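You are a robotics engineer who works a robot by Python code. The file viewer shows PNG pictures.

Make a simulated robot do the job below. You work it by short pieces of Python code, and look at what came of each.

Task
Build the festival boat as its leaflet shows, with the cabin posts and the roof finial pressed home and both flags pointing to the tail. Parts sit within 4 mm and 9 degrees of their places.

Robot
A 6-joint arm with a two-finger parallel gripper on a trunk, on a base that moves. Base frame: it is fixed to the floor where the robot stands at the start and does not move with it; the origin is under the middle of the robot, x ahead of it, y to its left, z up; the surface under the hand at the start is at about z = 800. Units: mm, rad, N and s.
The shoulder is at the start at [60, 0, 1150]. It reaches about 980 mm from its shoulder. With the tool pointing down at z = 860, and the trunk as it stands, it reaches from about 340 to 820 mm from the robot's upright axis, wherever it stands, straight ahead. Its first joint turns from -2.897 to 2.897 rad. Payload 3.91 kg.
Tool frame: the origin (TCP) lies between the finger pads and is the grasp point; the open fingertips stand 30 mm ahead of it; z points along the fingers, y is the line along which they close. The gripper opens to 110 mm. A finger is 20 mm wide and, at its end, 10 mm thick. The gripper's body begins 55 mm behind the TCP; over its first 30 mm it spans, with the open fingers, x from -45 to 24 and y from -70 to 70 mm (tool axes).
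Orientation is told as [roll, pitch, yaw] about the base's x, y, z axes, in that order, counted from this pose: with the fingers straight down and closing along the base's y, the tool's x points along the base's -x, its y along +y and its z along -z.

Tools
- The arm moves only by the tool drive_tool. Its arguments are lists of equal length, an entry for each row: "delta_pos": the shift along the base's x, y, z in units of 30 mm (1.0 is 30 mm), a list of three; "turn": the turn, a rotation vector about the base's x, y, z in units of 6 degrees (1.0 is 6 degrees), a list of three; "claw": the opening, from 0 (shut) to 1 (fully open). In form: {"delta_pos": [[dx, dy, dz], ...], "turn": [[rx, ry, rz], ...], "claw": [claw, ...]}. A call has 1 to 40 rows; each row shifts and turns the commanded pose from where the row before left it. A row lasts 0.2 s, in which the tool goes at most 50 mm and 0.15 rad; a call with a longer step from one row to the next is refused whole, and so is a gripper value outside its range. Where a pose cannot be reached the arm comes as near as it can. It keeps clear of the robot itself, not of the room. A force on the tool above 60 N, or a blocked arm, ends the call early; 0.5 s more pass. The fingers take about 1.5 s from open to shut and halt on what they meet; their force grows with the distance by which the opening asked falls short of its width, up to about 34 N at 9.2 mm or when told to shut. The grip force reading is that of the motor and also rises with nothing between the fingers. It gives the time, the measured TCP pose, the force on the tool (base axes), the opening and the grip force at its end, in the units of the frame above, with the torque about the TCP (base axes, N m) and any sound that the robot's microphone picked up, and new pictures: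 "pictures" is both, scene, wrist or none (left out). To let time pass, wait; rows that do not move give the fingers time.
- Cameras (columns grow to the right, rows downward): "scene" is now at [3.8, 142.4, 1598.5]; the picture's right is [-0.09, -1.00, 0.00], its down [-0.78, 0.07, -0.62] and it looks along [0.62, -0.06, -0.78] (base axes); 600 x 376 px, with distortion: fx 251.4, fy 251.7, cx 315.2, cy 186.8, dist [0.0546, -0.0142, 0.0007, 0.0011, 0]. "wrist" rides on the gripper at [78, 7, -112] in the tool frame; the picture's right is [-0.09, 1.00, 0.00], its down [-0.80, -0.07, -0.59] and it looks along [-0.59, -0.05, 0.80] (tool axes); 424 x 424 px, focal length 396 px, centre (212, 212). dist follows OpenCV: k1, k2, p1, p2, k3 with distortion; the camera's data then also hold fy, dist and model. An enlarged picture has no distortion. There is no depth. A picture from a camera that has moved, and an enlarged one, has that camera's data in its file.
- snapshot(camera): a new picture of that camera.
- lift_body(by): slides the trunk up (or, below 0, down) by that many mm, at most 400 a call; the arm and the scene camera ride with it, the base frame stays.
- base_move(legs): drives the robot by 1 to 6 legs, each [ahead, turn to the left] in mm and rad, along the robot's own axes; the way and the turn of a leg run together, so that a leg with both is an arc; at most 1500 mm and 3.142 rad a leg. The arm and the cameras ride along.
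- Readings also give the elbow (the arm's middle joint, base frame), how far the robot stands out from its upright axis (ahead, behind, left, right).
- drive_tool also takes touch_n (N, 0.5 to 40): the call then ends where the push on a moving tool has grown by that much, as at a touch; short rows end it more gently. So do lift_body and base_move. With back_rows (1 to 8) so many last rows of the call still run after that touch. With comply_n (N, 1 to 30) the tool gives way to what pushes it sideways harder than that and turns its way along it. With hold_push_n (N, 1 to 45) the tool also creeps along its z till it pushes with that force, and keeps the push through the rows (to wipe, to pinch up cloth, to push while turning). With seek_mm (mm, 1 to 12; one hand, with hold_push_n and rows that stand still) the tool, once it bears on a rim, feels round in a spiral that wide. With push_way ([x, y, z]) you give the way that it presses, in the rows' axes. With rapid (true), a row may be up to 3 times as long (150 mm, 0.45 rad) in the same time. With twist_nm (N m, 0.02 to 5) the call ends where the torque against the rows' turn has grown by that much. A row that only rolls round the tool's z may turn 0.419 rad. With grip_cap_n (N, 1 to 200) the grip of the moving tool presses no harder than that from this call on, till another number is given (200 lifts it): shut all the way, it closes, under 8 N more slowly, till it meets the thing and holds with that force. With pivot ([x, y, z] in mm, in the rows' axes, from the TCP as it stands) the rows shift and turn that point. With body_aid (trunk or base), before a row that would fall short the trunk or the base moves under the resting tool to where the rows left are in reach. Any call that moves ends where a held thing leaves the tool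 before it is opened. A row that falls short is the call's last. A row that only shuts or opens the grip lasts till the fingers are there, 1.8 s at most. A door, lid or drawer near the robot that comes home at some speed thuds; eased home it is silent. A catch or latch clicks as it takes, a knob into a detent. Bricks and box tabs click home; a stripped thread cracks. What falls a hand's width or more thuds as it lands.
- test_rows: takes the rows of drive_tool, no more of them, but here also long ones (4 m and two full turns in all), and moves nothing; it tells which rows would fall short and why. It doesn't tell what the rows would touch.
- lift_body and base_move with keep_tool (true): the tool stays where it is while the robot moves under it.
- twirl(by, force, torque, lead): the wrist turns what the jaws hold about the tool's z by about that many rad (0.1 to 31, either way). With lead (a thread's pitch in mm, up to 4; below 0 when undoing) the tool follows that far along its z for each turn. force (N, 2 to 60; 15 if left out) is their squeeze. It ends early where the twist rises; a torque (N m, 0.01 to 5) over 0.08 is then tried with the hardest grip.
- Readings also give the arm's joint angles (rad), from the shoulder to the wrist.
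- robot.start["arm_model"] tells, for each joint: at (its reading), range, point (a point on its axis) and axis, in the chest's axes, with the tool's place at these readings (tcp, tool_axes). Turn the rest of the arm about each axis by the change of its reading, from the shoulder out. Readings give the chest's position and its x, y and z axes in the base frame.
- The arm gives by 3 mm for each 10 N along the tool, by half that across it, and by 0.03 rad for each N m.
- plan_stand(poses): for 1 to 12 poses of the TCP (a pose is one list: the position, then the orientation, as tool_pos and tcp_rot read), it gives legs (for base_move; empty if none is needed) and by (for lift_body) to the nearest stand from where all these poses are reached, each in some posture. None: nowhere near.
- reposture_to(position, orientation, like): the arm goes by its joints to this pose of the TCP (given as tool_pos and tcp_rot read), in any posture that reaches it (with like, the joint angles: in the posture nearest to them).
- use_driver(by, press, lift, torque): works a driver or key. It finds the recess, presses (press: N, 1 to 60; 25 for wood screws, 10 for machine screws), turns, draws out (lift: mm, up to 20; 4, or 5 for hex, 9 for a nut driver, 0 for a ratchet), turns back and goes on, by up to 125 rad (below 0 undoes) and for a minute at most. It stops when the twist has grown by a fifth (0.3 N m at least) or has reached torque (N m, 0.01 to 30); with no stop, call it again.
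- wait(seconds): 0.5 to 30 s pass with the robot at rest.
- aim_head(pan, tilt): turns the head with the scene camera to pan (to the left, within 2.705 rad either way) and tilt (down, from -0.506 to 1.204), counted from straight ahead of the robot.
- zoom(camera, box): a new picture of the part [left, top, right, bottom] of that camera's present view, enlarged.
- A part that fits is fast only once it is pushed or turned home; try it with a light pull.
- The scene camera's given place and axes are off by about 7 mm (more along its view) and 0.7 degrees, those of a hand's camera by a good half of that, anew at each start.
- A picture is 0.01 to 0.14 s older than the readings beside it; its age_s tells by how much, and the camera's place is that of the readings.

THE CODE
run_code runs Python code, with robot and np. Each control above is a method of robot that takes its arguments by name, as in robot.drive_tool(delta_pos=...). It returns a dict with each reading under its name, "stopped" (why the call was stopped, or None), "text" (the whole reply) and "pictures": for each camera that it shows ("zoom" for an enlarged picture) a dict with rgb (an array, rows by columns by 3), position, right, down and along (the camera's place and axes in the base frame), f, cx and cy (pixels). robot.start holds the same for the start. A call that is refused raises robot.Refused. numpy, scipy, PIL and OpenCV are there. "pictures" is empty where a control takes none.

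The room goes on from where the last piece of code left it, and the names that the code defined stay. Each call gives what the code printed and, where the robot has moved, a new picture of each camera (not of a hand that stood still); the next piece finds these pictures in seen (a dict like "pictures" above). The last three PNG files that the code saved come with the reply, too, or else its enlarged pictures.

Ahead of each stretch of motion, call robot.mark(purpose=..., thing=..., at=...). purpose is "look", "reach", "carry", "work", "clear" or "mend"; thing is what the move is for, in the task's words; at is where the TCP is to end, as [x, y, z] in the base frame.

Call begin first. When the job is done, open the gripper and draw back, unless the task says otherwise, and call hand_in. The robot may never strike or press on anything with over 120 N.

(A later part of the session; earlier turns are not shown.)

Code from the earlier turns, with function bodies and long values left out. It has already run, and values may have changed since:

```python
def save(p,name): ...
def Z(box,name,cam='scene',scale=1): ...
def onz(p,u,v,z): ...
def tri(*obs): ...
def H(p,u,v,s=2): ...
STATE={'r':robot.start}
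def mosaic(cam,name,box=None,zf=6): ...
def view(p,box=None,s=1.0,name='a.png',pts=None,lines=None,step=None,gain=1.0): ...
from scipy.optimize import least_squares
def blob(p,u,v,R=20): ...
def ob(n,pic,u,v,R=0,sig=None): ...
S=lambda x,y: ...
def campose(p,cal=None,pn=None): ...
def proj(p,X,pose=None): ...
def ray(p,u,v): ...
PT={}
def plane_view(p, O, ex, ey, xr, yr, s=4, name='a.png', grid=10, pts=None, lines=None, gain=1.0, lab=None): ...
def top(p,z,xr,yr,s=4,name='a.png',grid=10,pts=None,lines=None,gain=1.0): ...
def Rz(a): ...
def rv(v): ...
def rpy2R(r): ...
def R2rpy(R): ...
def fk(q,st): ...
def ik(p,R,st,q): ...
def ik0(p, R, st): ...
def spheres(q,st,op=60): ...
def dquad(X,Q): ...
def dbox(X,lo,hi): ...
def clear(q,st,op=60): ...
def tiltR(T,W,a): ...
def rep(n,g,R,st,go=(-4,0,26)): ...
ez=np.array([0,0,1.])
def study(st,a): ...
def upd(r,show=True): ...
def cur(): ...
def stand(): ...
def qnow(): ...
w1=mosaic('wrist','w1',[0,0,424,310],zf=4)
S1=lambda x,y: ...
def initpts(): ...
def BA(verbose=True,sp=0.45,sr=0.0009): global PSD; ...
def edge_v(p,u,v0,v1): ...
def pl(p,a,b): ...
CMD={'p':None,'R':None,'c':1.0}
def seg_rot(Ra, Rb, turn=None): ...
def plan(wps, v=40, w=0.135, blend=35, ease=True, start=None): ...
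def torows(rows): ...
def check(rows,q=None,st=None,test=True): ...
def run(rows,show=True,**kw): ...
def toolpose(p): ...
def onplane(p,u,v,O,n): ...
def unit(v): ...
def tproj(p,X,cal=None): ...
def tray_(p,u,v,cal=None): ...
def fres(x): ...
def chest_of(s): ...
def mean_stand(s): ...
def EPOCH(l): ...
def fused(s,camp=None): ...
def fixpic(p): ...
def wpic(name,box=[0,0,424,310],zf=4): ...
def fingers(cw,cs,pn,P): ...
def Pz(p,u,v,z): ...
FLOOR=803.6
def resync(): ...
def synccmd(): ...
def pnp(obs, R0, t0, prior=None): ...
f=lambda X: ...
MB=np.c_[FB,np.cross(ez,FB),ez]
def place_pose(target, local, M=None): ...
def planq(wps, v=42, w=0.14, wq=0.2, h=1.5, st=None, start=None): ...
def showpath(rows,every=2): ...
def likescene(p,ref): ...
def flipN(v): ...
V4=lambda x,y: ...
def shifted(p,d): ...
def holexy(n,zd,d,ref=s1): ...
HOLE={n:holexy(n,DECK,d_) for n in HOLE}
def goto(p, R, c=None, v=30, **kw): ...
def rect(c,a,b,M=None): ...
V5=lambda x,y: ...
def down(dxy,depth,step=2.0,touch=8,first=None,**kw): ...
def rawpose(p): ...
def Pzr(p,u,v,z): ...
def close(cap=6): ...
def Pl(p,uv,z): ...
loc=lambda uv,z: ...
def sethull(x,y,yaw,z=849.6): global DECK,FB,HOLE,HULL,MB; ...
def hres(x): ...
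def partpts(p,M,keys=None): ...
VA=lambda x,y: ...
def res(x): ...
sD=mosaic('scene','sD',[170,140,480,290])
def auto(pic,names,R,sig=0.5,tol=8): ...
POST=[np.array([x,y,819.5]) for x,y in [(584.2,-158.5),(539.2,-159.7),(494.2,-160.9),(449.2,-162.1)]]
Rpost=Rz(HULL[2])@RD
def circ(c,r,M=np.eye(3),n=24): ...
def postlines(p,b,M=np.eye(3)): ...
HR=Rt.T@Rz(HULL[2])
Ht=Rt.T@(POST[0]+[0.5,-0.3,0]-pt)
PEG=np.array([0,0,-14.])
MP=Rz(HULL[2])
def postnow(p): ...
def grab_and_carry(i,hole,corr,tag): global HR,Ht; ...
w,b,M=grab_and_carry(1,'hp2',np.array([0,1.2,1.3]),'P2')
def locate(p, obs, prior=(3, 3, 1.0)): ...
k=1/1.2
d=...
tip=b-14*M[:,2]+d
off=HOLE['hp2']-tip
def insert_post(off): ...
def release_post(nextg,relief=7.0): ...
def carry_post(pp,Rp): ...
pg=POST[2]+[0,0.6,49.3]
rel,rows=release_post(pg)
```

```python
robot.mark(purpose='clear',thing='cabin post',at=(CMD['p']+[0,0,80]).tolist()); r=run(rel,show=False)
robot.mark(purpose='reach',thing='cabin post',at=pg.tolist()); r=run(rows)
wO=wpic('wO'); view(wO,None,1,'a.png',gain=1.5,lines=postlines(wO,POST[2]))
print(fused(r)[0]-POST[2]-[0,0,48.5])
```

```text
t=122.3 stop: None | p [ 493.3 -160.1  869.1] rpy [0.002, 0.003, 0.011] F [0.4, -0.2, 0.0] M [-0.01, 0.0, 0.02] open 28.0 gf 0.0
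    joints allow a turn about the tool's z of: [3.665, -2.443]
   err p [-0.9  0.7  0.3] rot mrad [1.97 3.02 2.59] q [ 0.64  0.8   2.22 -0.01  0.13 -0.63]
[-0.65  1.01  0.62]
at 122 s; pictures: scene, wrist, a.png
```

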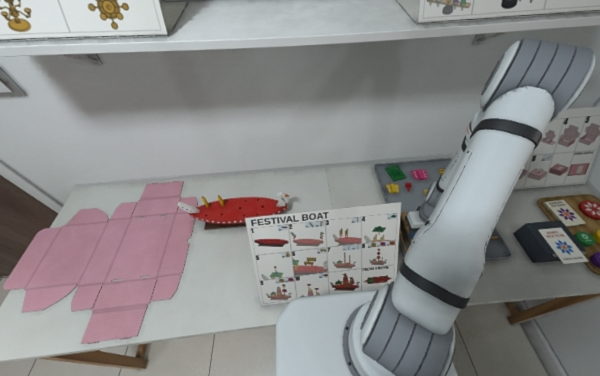

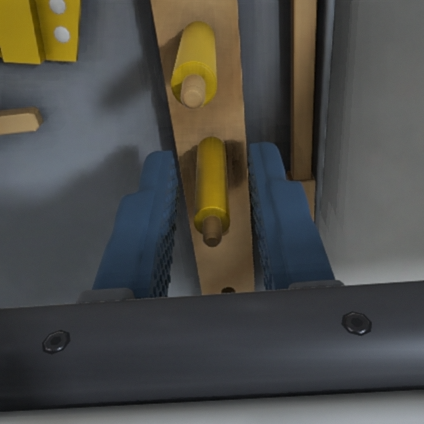

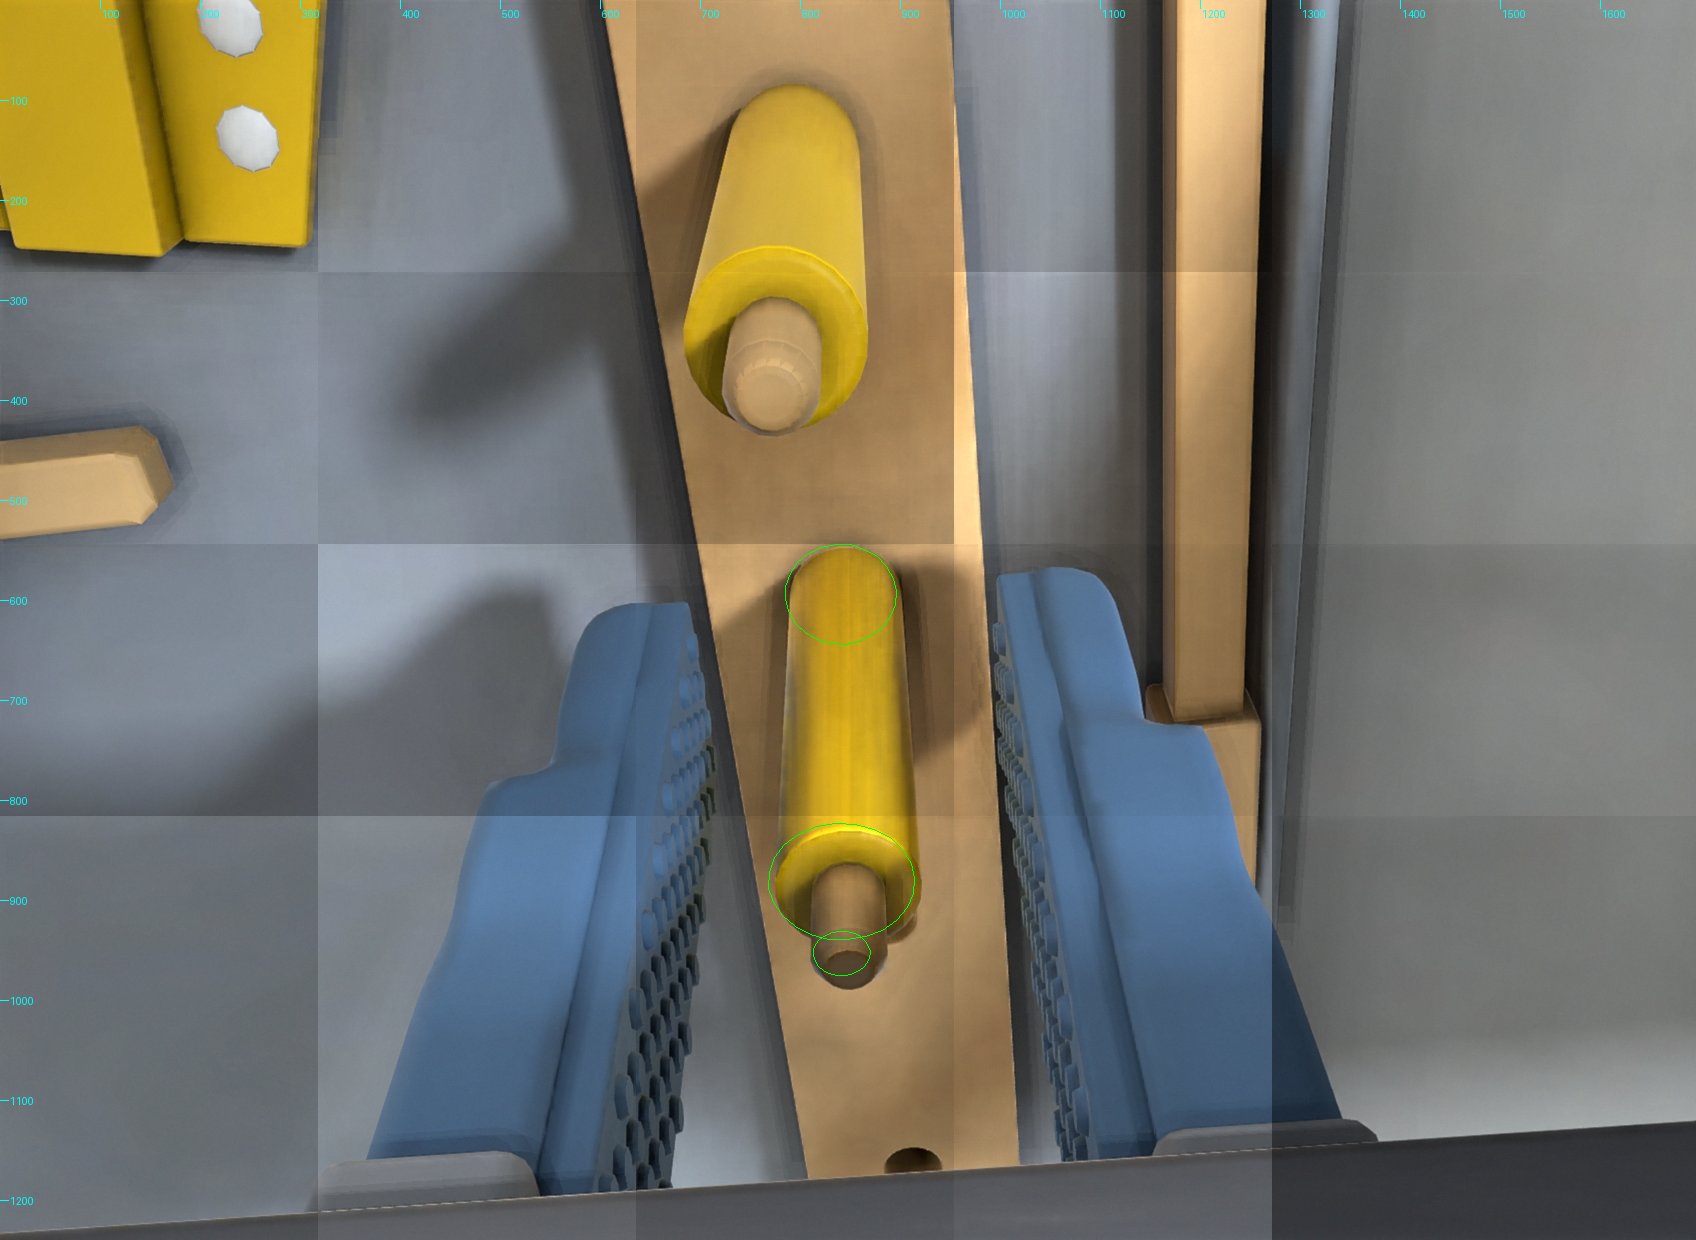

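```python
w,b,M=grab_and_carry(2,'hp3',np.array([0.5,-0.4,-0.3]),'P3')
```

```text
t=123.5 stop: None | p [ 493.3 -163.5  868.3] rpy [0.0, 0.003, 0.011] F [-0.2, -0.5, 0.4] M [0.01, -0.02, 0.04] open 10.8 gf 33.7
    mean force: [0.12, 0.11, -0.03] / joints allow a turn about the tool's z of: [3.665, -2.443]
   err p [-0.75 -2.71 -0.02] rot mrad [-0.03  3.    2.59] q [ 0.65  0.8   2.21 -0.01  0.13 -0.63]
Ht [-1.31 -0.1  48.89]
rows 24 end q [-0.81  1.09  1.18  0.    0.87  0.82] lim 0.33 dq 0.11 err 0.0 minbend 0.16 {'leaf': 37, 'shelf': 59}
t=128.9 stop: None | p [630.8 574.2 920.1] rpy [-0.002, 0.001, 0.011] F [-0.4, -0.2, -0.8] M [-0.02, 0.02, -0.04] open 10.8 gf 33.5
    joints allow a turn about the tool's z of: [2.094, -3.84]
   err p [ 0.69  0.57 -1.39] rot mrad [-2.25 -2.25 -0.02] q [-0.81  1.09  1.18  0.    0.87  0.82]
at 129 s; pictures: scene, wrist, a.png, b.png
```

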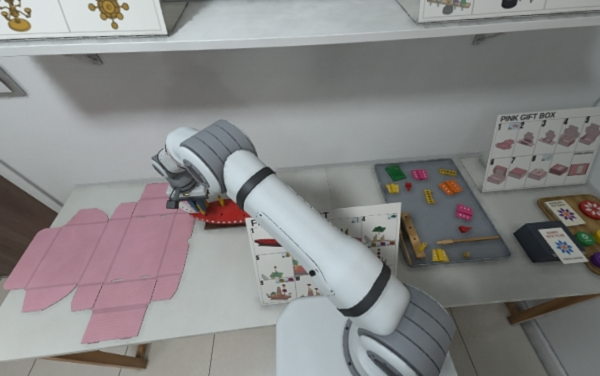

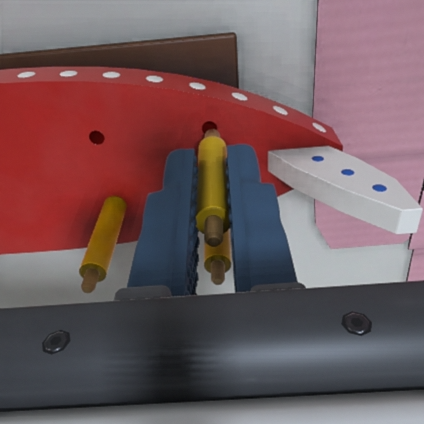

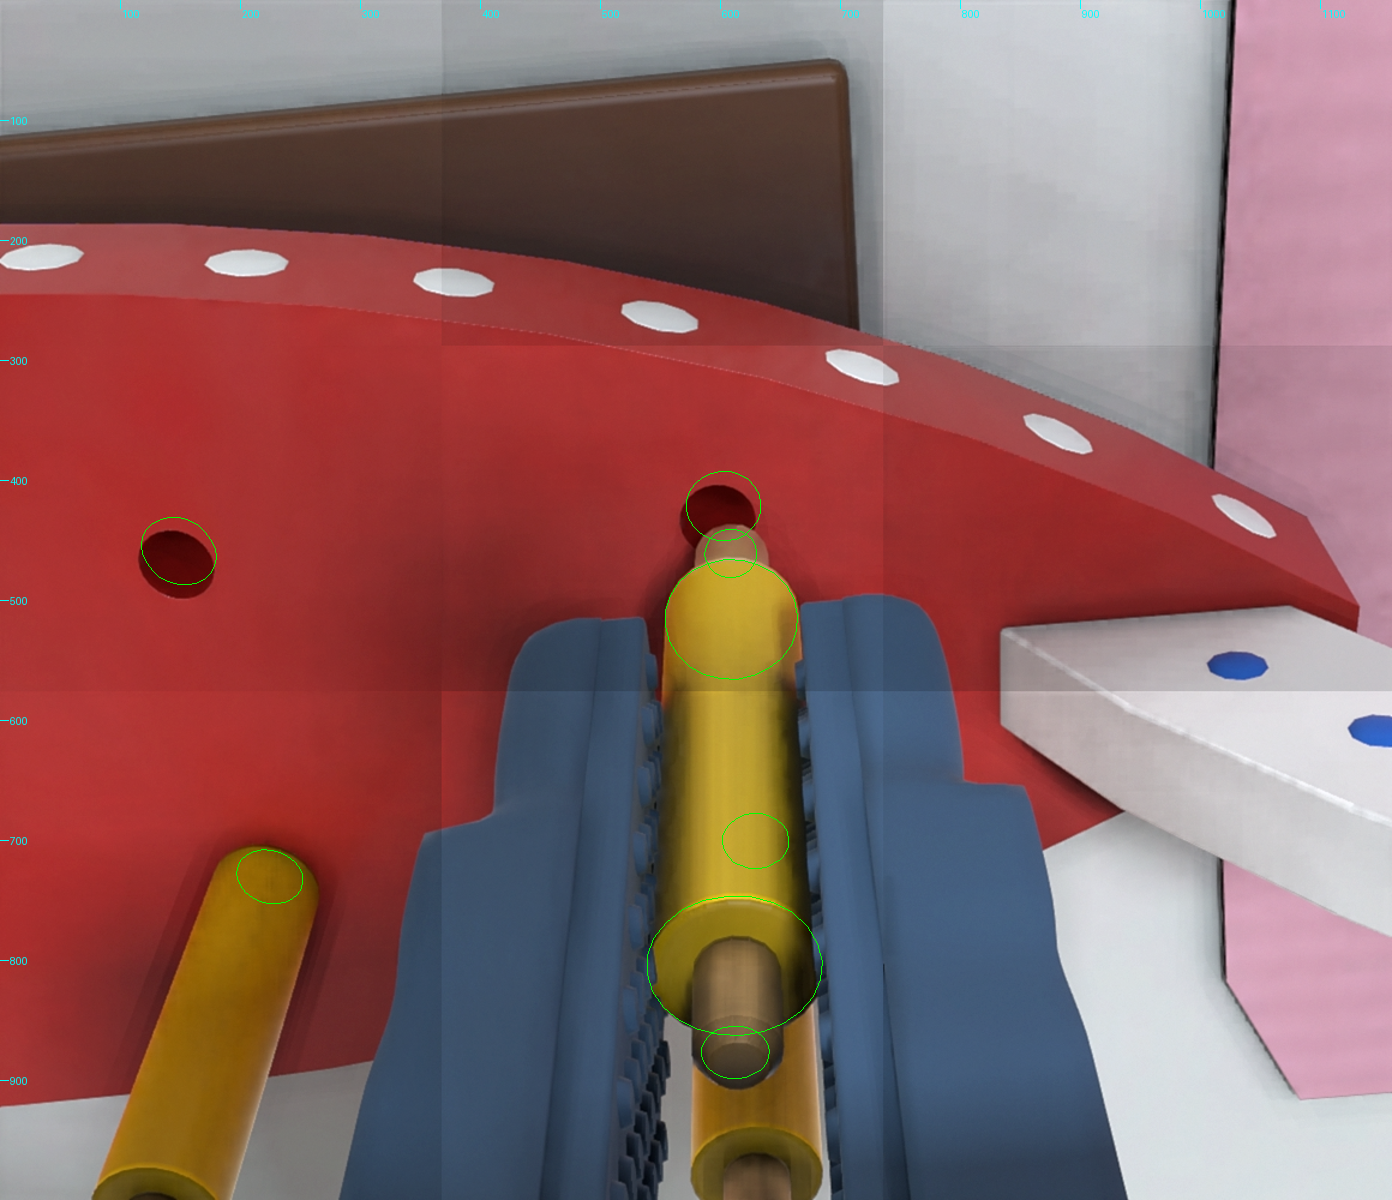

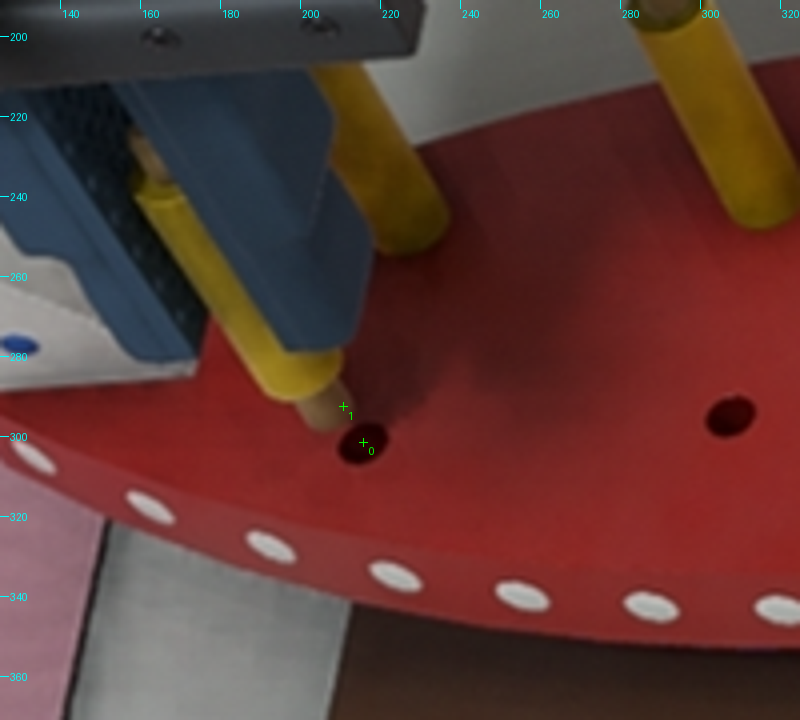

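```python
d=locate(w,[(HOLE['hp4'],(176.5*k,564*k)),(HOLE['hp3']+[-3.7,0,0],(716*k,485*k))])
tip=b-14*M[:,2]+d; off=HOLE['hp3']-tip; print(off)
r=insert_post(off)
if 'snap' in r['text']:
    pg=POST[3]+[0.3,0.5,49.0]
    rel,rows=release_post(pg); check(rel+rows); showpath(rows[-8:],1)
```

```text
locate [-1.35  0.57 -0.02] rms 0.20 sd [0.3  0.17 0.63]
[ 0.01 -1.14 -8.02]
t=132.5 stop: None | p [630.2 572.5 898.3] rpy [0.001, 0.0, 0.01] F [1.2, -3.1, 14.1] M [-0.11, -0.01, -0.02] open 10.8 gf 34.3
    joints allow a turn about the tool's z of: [2.094, -3.84] / heard: snap
   err p [0.08 0.01 6.83] rot mrad [ 0.76 -3.22 -1.03] q [-0.81  1.13  1.16  0.    0.85  0.82]
moved [  0.32  -1.27 -23.25] expected -22.021452089065974
rows 28 end q [ 0.72  0.78  2.32  0.    0.04 -0.71] lim 0.22 dq 0.12 err 0.0 minbend 0.04 {'leaf': 29, 'shelf': 62}
  test: every row is in reach
[628. -89. 969.] [-0.  0. -1.] [-1.   -0.01  0.  ] 0.25
[ 597. -112.  965.] [ 0. -0. -1.] [-1.   -0.01 -0.  ] 0.25
[ 557. -129.  959.] [ 0. -0. -1.] [-1.   -0.01 -0.  ] 0.25
[ 518. -146.  954.] [ 0. -0. -1.] [-1.   -0.01 -0.  ] 0.25
[ 479. -159.  945.] [ 0. -0. -1.] [-1.   -0.01 -0.  ] 0.25
[ 454. -162.  919.] [ 0. -0. -1.] [-1.   -0.01 -0.  ] 0.25
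[ 450. -162.  883.] [ 0. -0. -1.] [-1.   -0.01 -0.  ] 0.25
[ 450. -162.  868.] [ 0. -0. -1.] [-1.   -0.01 -0.  ] 0.25
at 133 s; pictures: scene, wrist
```

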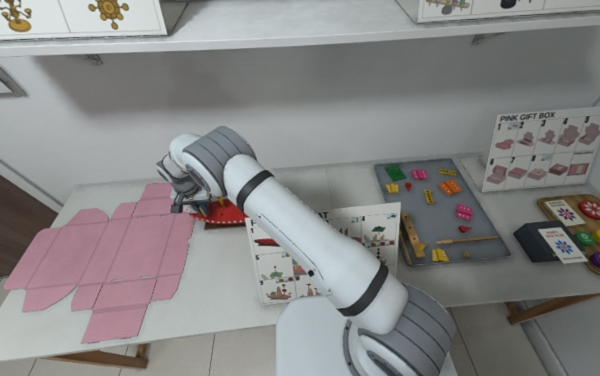

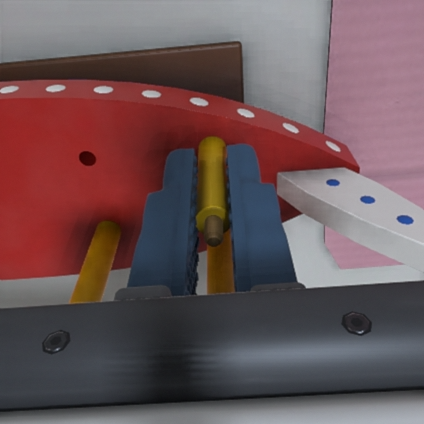

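```python
robot.mark(purpose='clear',thing='cabin post',at=(CMD['p']+[0,0,80]).tolist()); r=run(rel,show=False)
robot.mark(purpose='reach',thing='cabin post',at=pg.tolist()); r=run(rows)
wQ=wpic('wQ'); view(wQ,None,1,'a.png',gain=1.5,lines=postlines(wQ,POST[3]))
print(fused(r)[0]-POST[3]-[0,0,48.5])
```

```text
t=139.1 stop: None | p [ 449.7 -160.9  868.2] rpy [0.001, 0.0, 0.011] F [0.1, 0.5, -0.5] M [-0.02, 0.03, -0.02] open 27.9 gf 0.0
    joints allow a turn about the tool's z of: [4.014, -2.618]
   err p [ 0.2  1.2 -0.3] rot mrad [1.   0.01 2.59] q [ 0.72  0.78  2.32 -0.01  0.04 -0.7 ]
[0.55 1.81 0.35]
at 139 s; pictures: scene, wrist, a.png
```

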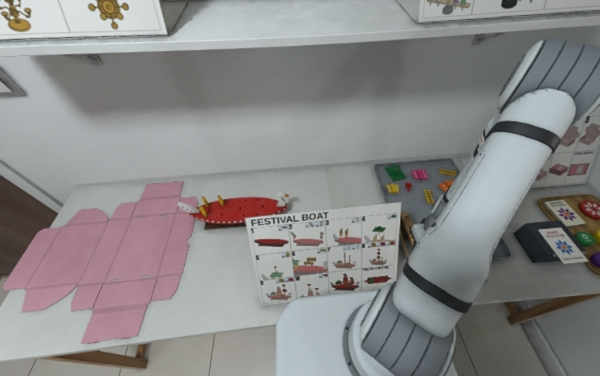

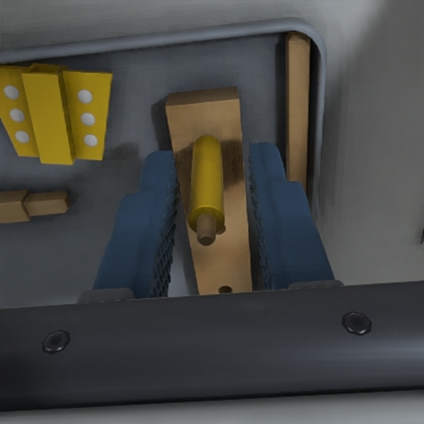

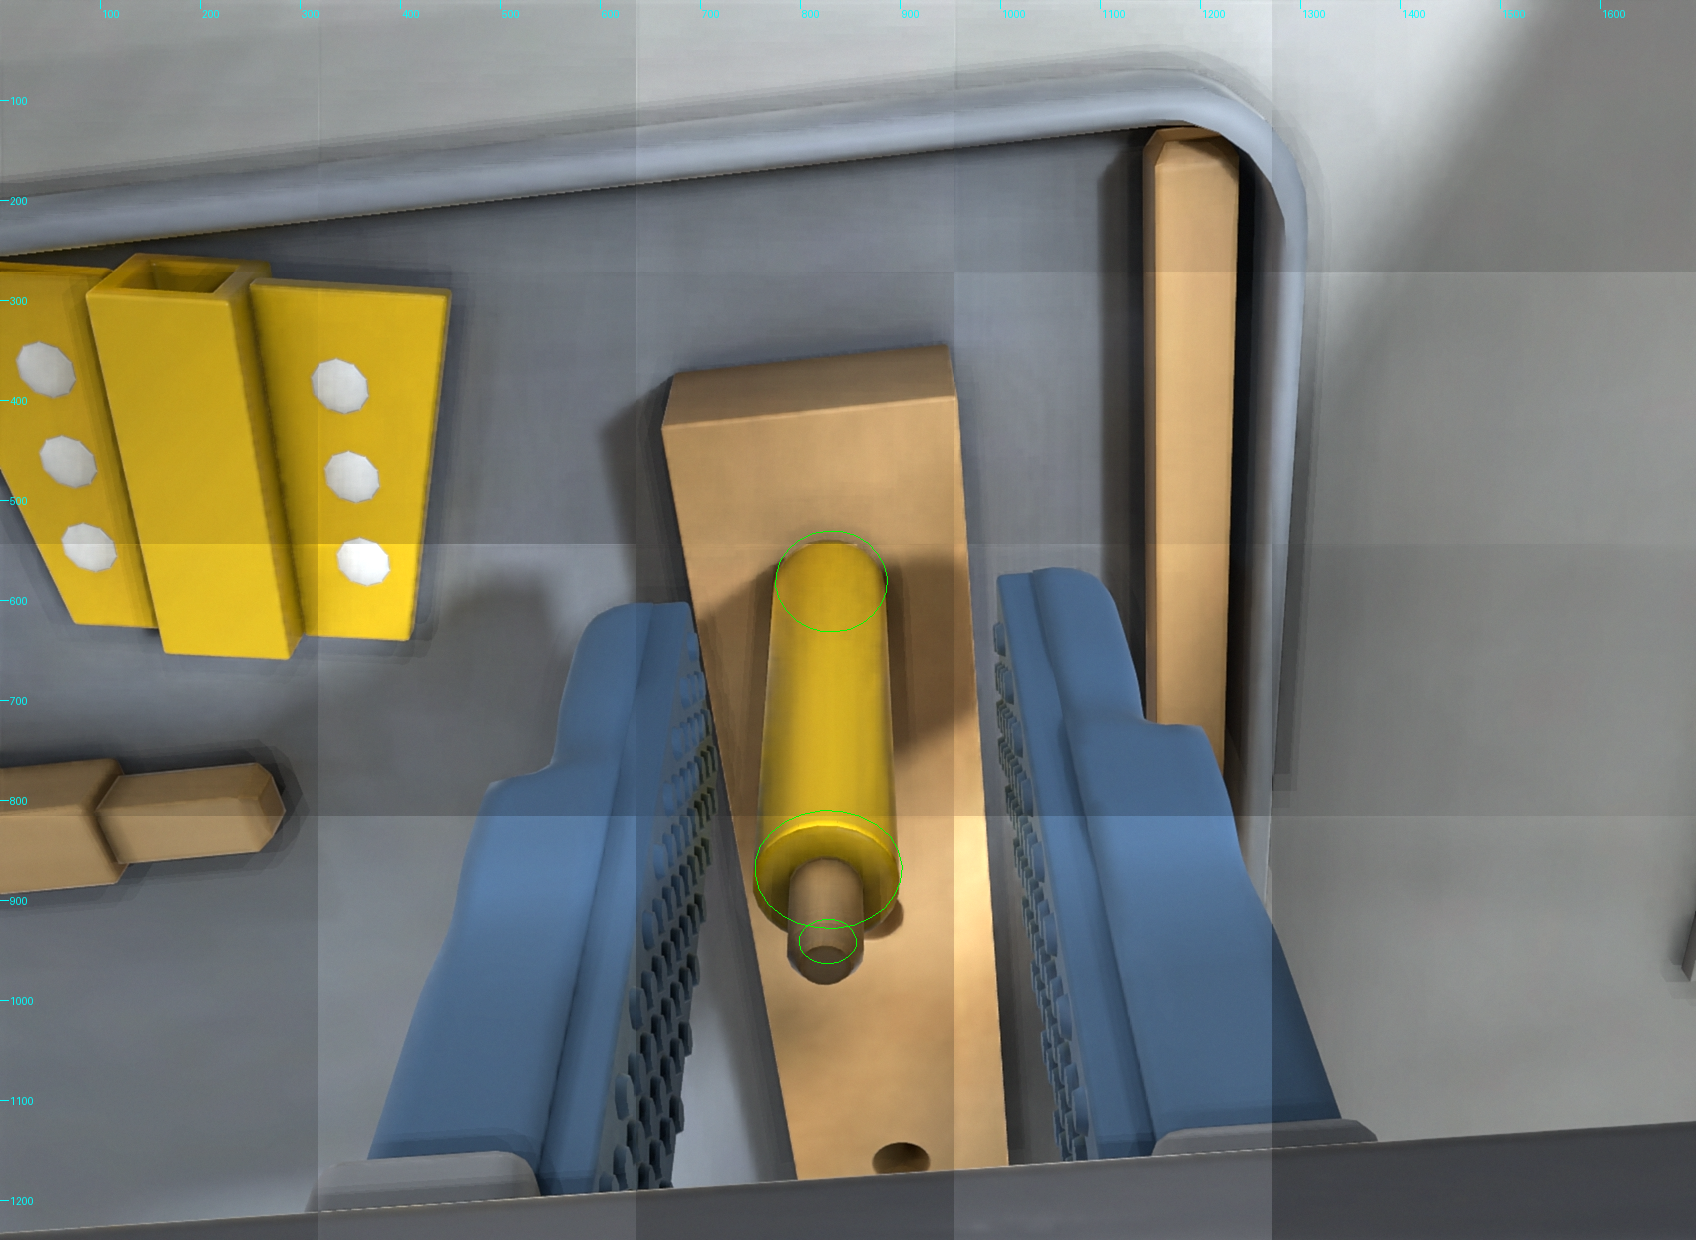

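```python
w,b,M=grab_and_carry(3,'hp4',np.array([0.3,-2.0,0.0]),'P4')
```

```text
t=140.3 stop: None | p [ 450.1 -162.5  867.6] rpy [-0.003, 0.001, 0.003] F [-0.3, -0.3, 0.1] M [0.03, -0.01, -0.01] open 10.9 gf 33.8
    mean force: [-0.04, -0.11, 0.13] / joints allow a turn about the tool's z of: [4.014, -2.618]
   err p [ 0.05  0.29 -0.75] rot mrad [-3.01  0.98 -5.4 ] q [ 0.72  0.78  2.32 -0.01  0.04 -0.7 ]
Ht [ 0.09 -0.1  48.3 ]
rows 23 end q [-0.76  1.    1.38 -0.    0.76  0.77] lim 0.22 dq 0.10 err 0.0 minbend 0.07 {'leaf': 24, 'shelf': 59}
t=145.3 stop: None | p [632.  518.4 921.9] rpy [-0.003, 0.001, 0.003] F [0.2, -0.5, -0.6] M [0.04, -0.01, 0.0] open 10.9 gf 33.9
    joints allow a turn about the tool's z of: [2.094, -3.665]
   err p [ 0.19 -0.37  1.  ] rot mrad [-0.75  1.11 -0.08] q [-0.76  1.    1.37 -0.    0.77  0.77]
at 145 s; pictures: scene, wrist, a.png, b.png
```

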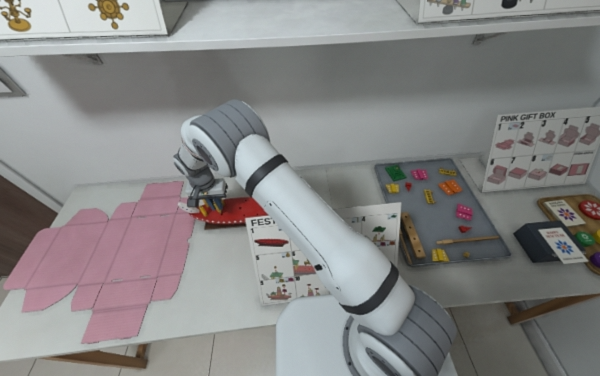

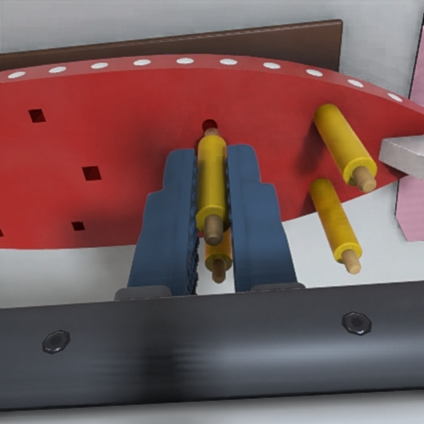

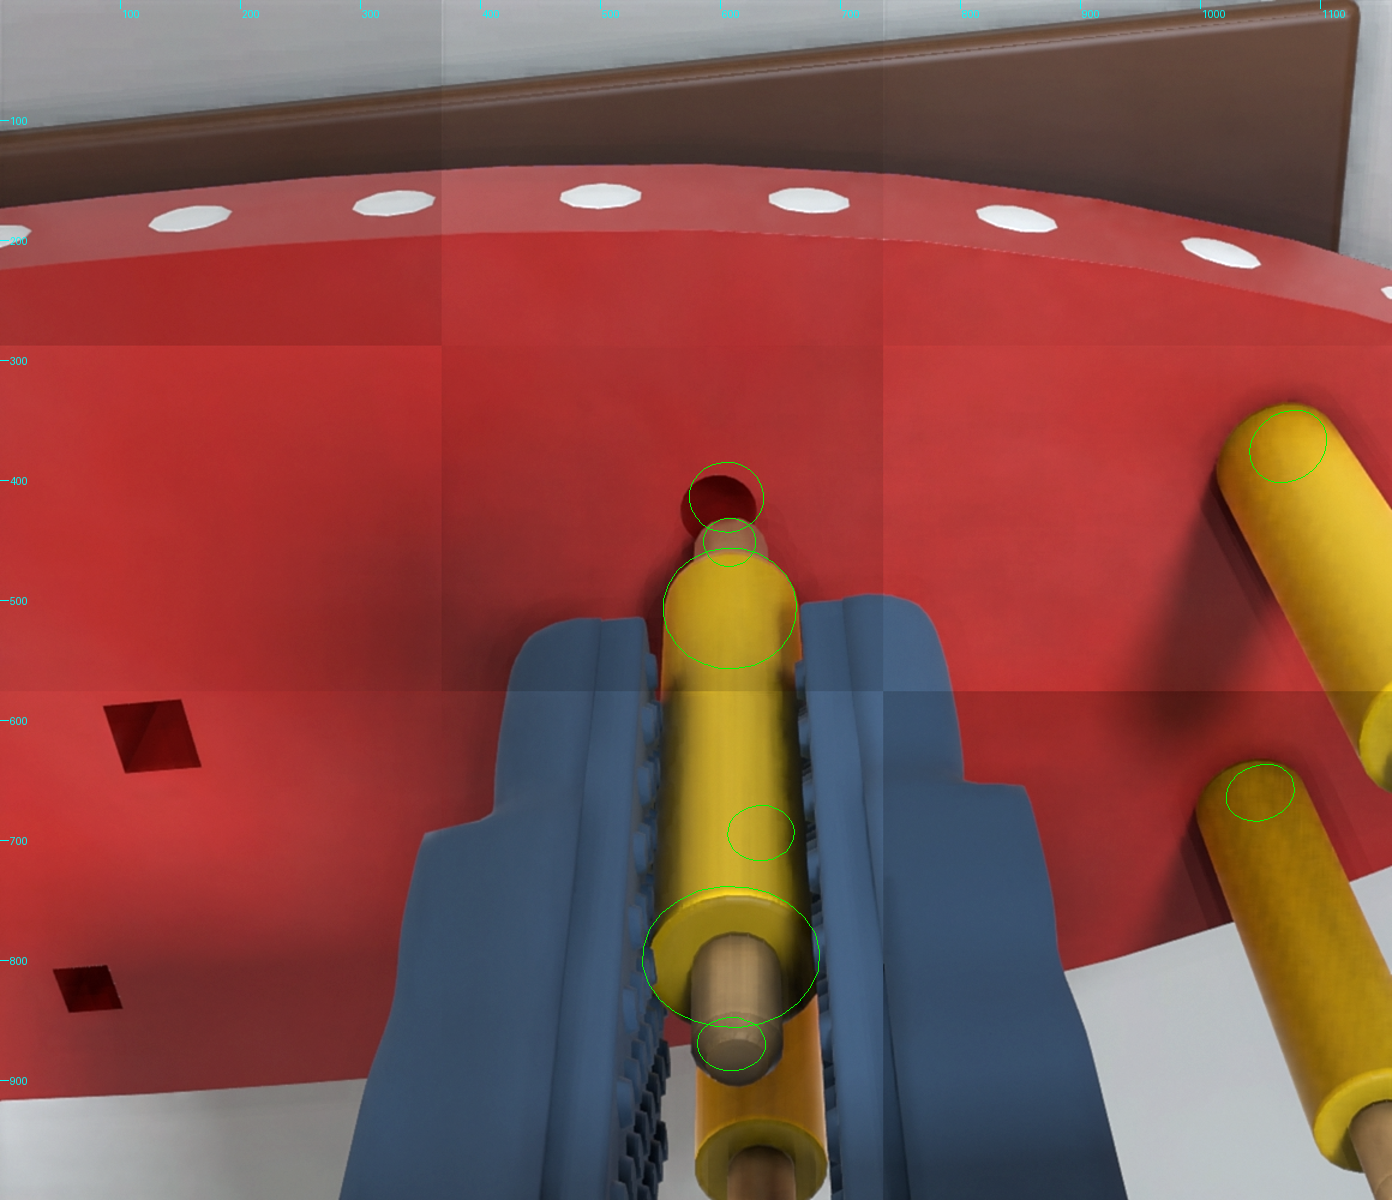

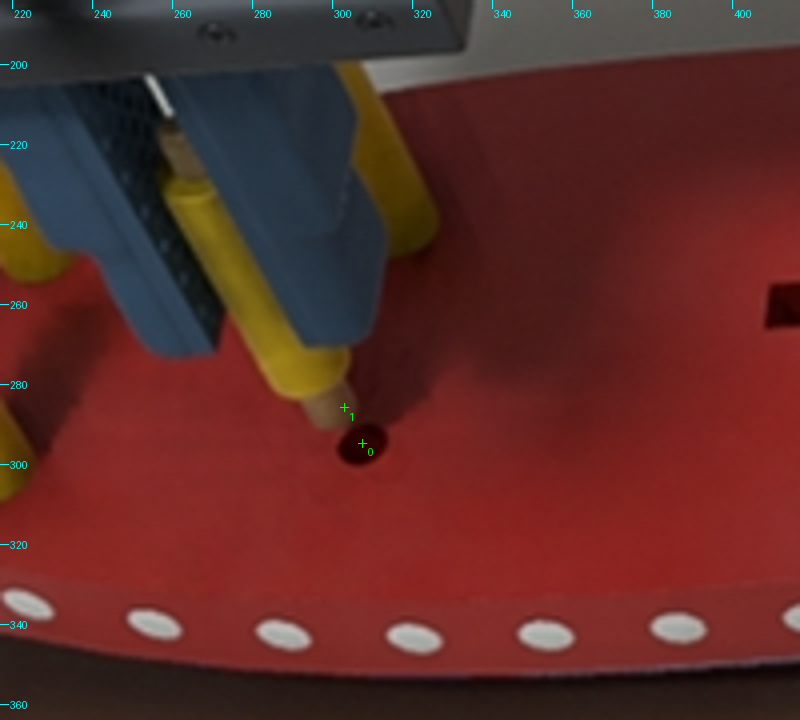

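```python
d=locate(w,[(HOLE['hM'],(152.5*k,736*k)),(HOLE['hr1'],(88*k,988.5*k)),(HOLE['hp4']+[-3.7,0,0],(717*k,475*k))])
tip=b-14*M[:,2]+d+[0.35,0.1,0]; off=HOLE['hp4']-tip; print(off)
r=insert_post(off)
for n in ('rh1','rh2','rh3'): print(n,PT[n],PSD[n])
top(w1,811.6,(760,870),(-245,-135),9,'a.png',10,gain=1.5)
```

```text
locate [-0.99  0.77 -0.43] rms 0.32 sd [0.27 0.17 0.46]
[ 0.03 -1.13 -8.62]
t=148.9 stop: None | p [632.8 516.1 897.2] rpy [0.002, 0.0, 0.004] F [-2.3, 0.2, 14.5] M [-0.01, 0.12, -0.02] open 10.9 gf 33.9
    joints allow a turn about the tool's z of: [2.094, -3.665] / heard: snap
   err p [ 0.96 -1.54  6.92] rot mrad [4.25 0.12 0.92] q [-0.75  1.04  1.36  0.    0.73  0.77]
moved [  0.95  -0.9  -23.83] expected -22.624265814059527
rh1 [ 780.51 -172.7   810.99] [0.76 0.53 0.9 ]
rh2 [ 790.53 -211.5   810.79] [0.83 0.56 0.95]
rh3 [ 833.56 -159.14  811.19] [1.19 0.63 1.31]
at 149 s; pictures: scene, wrist, a.png
```

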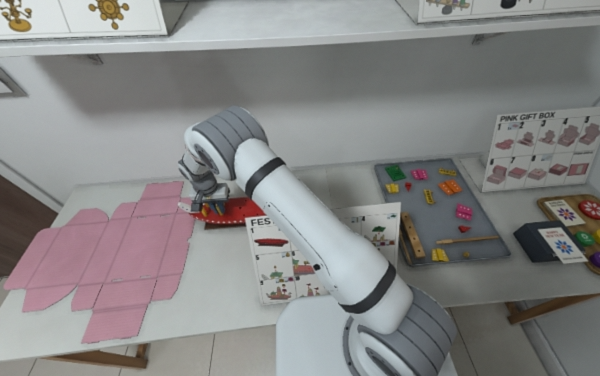

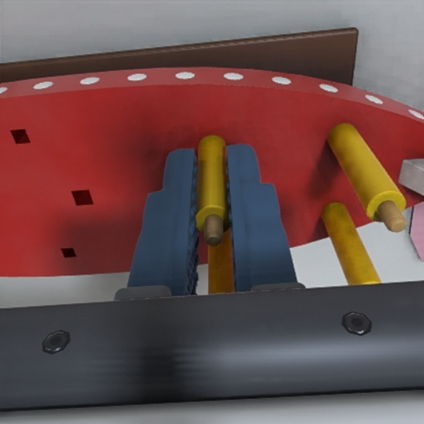

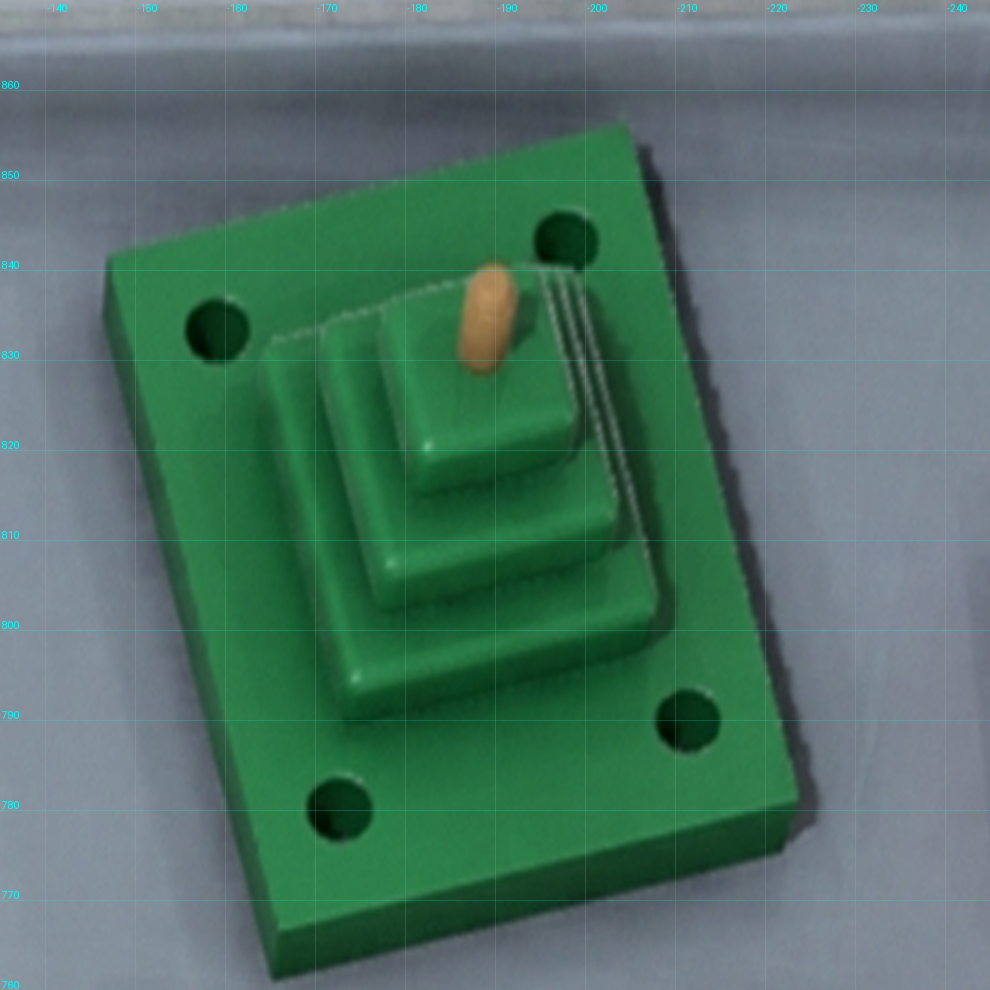

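```python
ang=np.arctan2(PT['rh3'][1]-PT['rh1'][1],PT['rh3'][0]-PT['rh1'][0]); Lr=np.array([np.cos(ang),np.sin(ang),0]); Cr=(PT['rh2']+PT['rh3'])/2; print(np.degrees(ang),Cr)
Rg=tiltR(ez,-Lr,6); print(Rg)
g=np.array([Cr[0],Cr[1],FLOOR+1.0]); pg=g-Rg@np.array([0,0,30.]); pg[2]+=10*np.sin(np.radians(6))
p0=CMD['p']+[0,0,7];R=CMD['R']; rel=[(p0,R,0.0),(p0,R,0.16),(p0,R,0.25)]
rows=planq([('l',p0+[0,0,75],None,None),('l',[680,320,985],None,0.35),('l',pg+[-15,30,110],Rg,0.68),('l',pg+[0,0,60],None,None),('l',pg+[0,0,22],None,None)],start=(p0,R,0.25,qnow()),h=1.5,v=45)
check(rel+rows); print(clear(ik0(pg,Rg,stand())[0],stand()))
```

```text
14.341602005569749 [ 812.05 -185.32  810.99]
[[ 0.96  0.25  0.1 ]
 [ 0.25 -0.97  0.03]
 [ 0.1   0.   -0.99]]
rows 34 end q [0.42 1.19 1.18 0.1  0.69 2.41] lim 0.57 dq 0.11 err 0.0 minbend 0.61 {'wall': -24, 'shelf': 25}
  test: every row is in reach
{'leaf': np.float64(131.9623398915151), 'wall': np.float64(-24.008774834718906), 'shelf': np.float64(96.902577796278), 'leaf2': np.float64(233.7943709126163)}
at 149 s; pictures: scene, wrist
```

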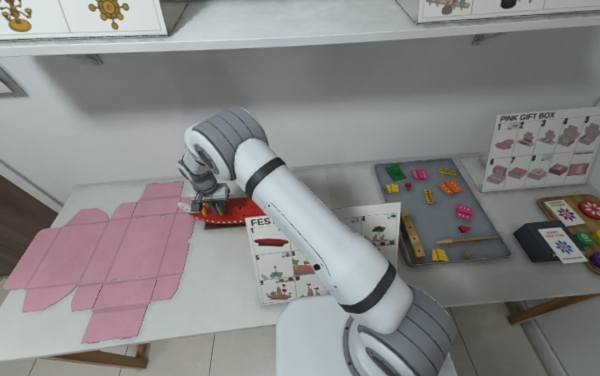

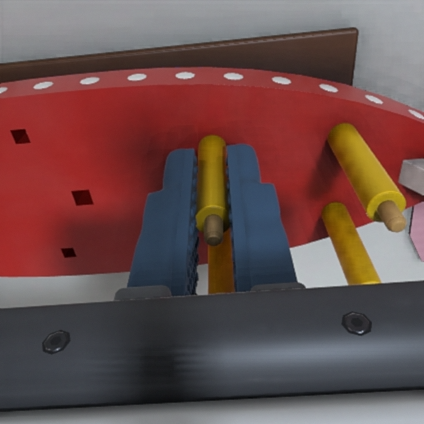

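```python
Rg=tiltR(ez,Lr,-7); print(Rg)
pg=g-Rg@np.array([0,0,30.]); pg[2]+=10*np.sin(np.radians(7))
rows=planq([('l',p0+[0,0,75],None,None),('l',[680,320,985],None,0.35),('l',pg+[-15,30,110],Rg,0.68),('l',pg+[0,0,60],None,None),('l',pg+[0,0,22],None,None)],start=(p0,R,0.25,qnow()),h=1.5,v=45)
check(rel+rows); cl=clear(ik0(pg,Rg,stand())[0],stand()); print(cl)
if cl['wall']>10:
    robot.mark(purpose='clear',thing='cabin post',at=(CMD['p']+[0,0,80]).tolist()); r=run(rel,show=False)
    robot.mark(purpose='reach',thing='roof',at=pg.tolist()); r=run(rows)
    wR=wpic('wR'); nm=['rh1','rh2','rh3','yf1','yf2','yf3','yf4','yf5','yf6','mf1','mf2','mf3']
    view(wR,None,1,'a.png',gain=1.3,pts=proj(wR,np.array([PT[n] for n in nm])))
    sI=mosaic('scene','sI',[170,165,300,235]); likescene(sI,sD); view(sI,None,2,'b.png',lines=sum([postlines(sI,HOLE['hp%d'%i])[1:2] for i in (1,2,3,4)],[]))
```

```text
[[-0.96 -0.25  0.12]
 [-0.25  0.97  0.03]
 [-0.12  0.   -0.99]]
rows 24 end q [ 0.42  1.18  1.2   0.12  0.67 -0.75] lim 0.79 dq 0.11 err 0.0 minbend 0.57 {'wall': 18, 'shelf': 26}
  test: every row is in reach
{'leaf': np.float64(133.99382420145017), 'wall': np.float64(18.975041354395444), 'shelf': np.float64(96.02114570082264), 'leaf2': np.float64(239.8944084324187)}
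t=154.7 stop: None | p [ 808.9 -185.   855.6] rpy [-0.001, -0.123, 0.254] F [-0.4, -0.3, -0.2] M [0.0, 0.01, 0.01] open 74.7 gf 0.0
    joints allow a turn about the tool's z of: [3.665, -2.269]
   err p [ 0.4   1.22 -2.  ] rot mrad [-0.75 -1.05  3.57] q [ 0.43  1.18  1.21  0.12  0.66 -0.75]
at 155 s; pictures: scene, wrist, a.png, b.png
```

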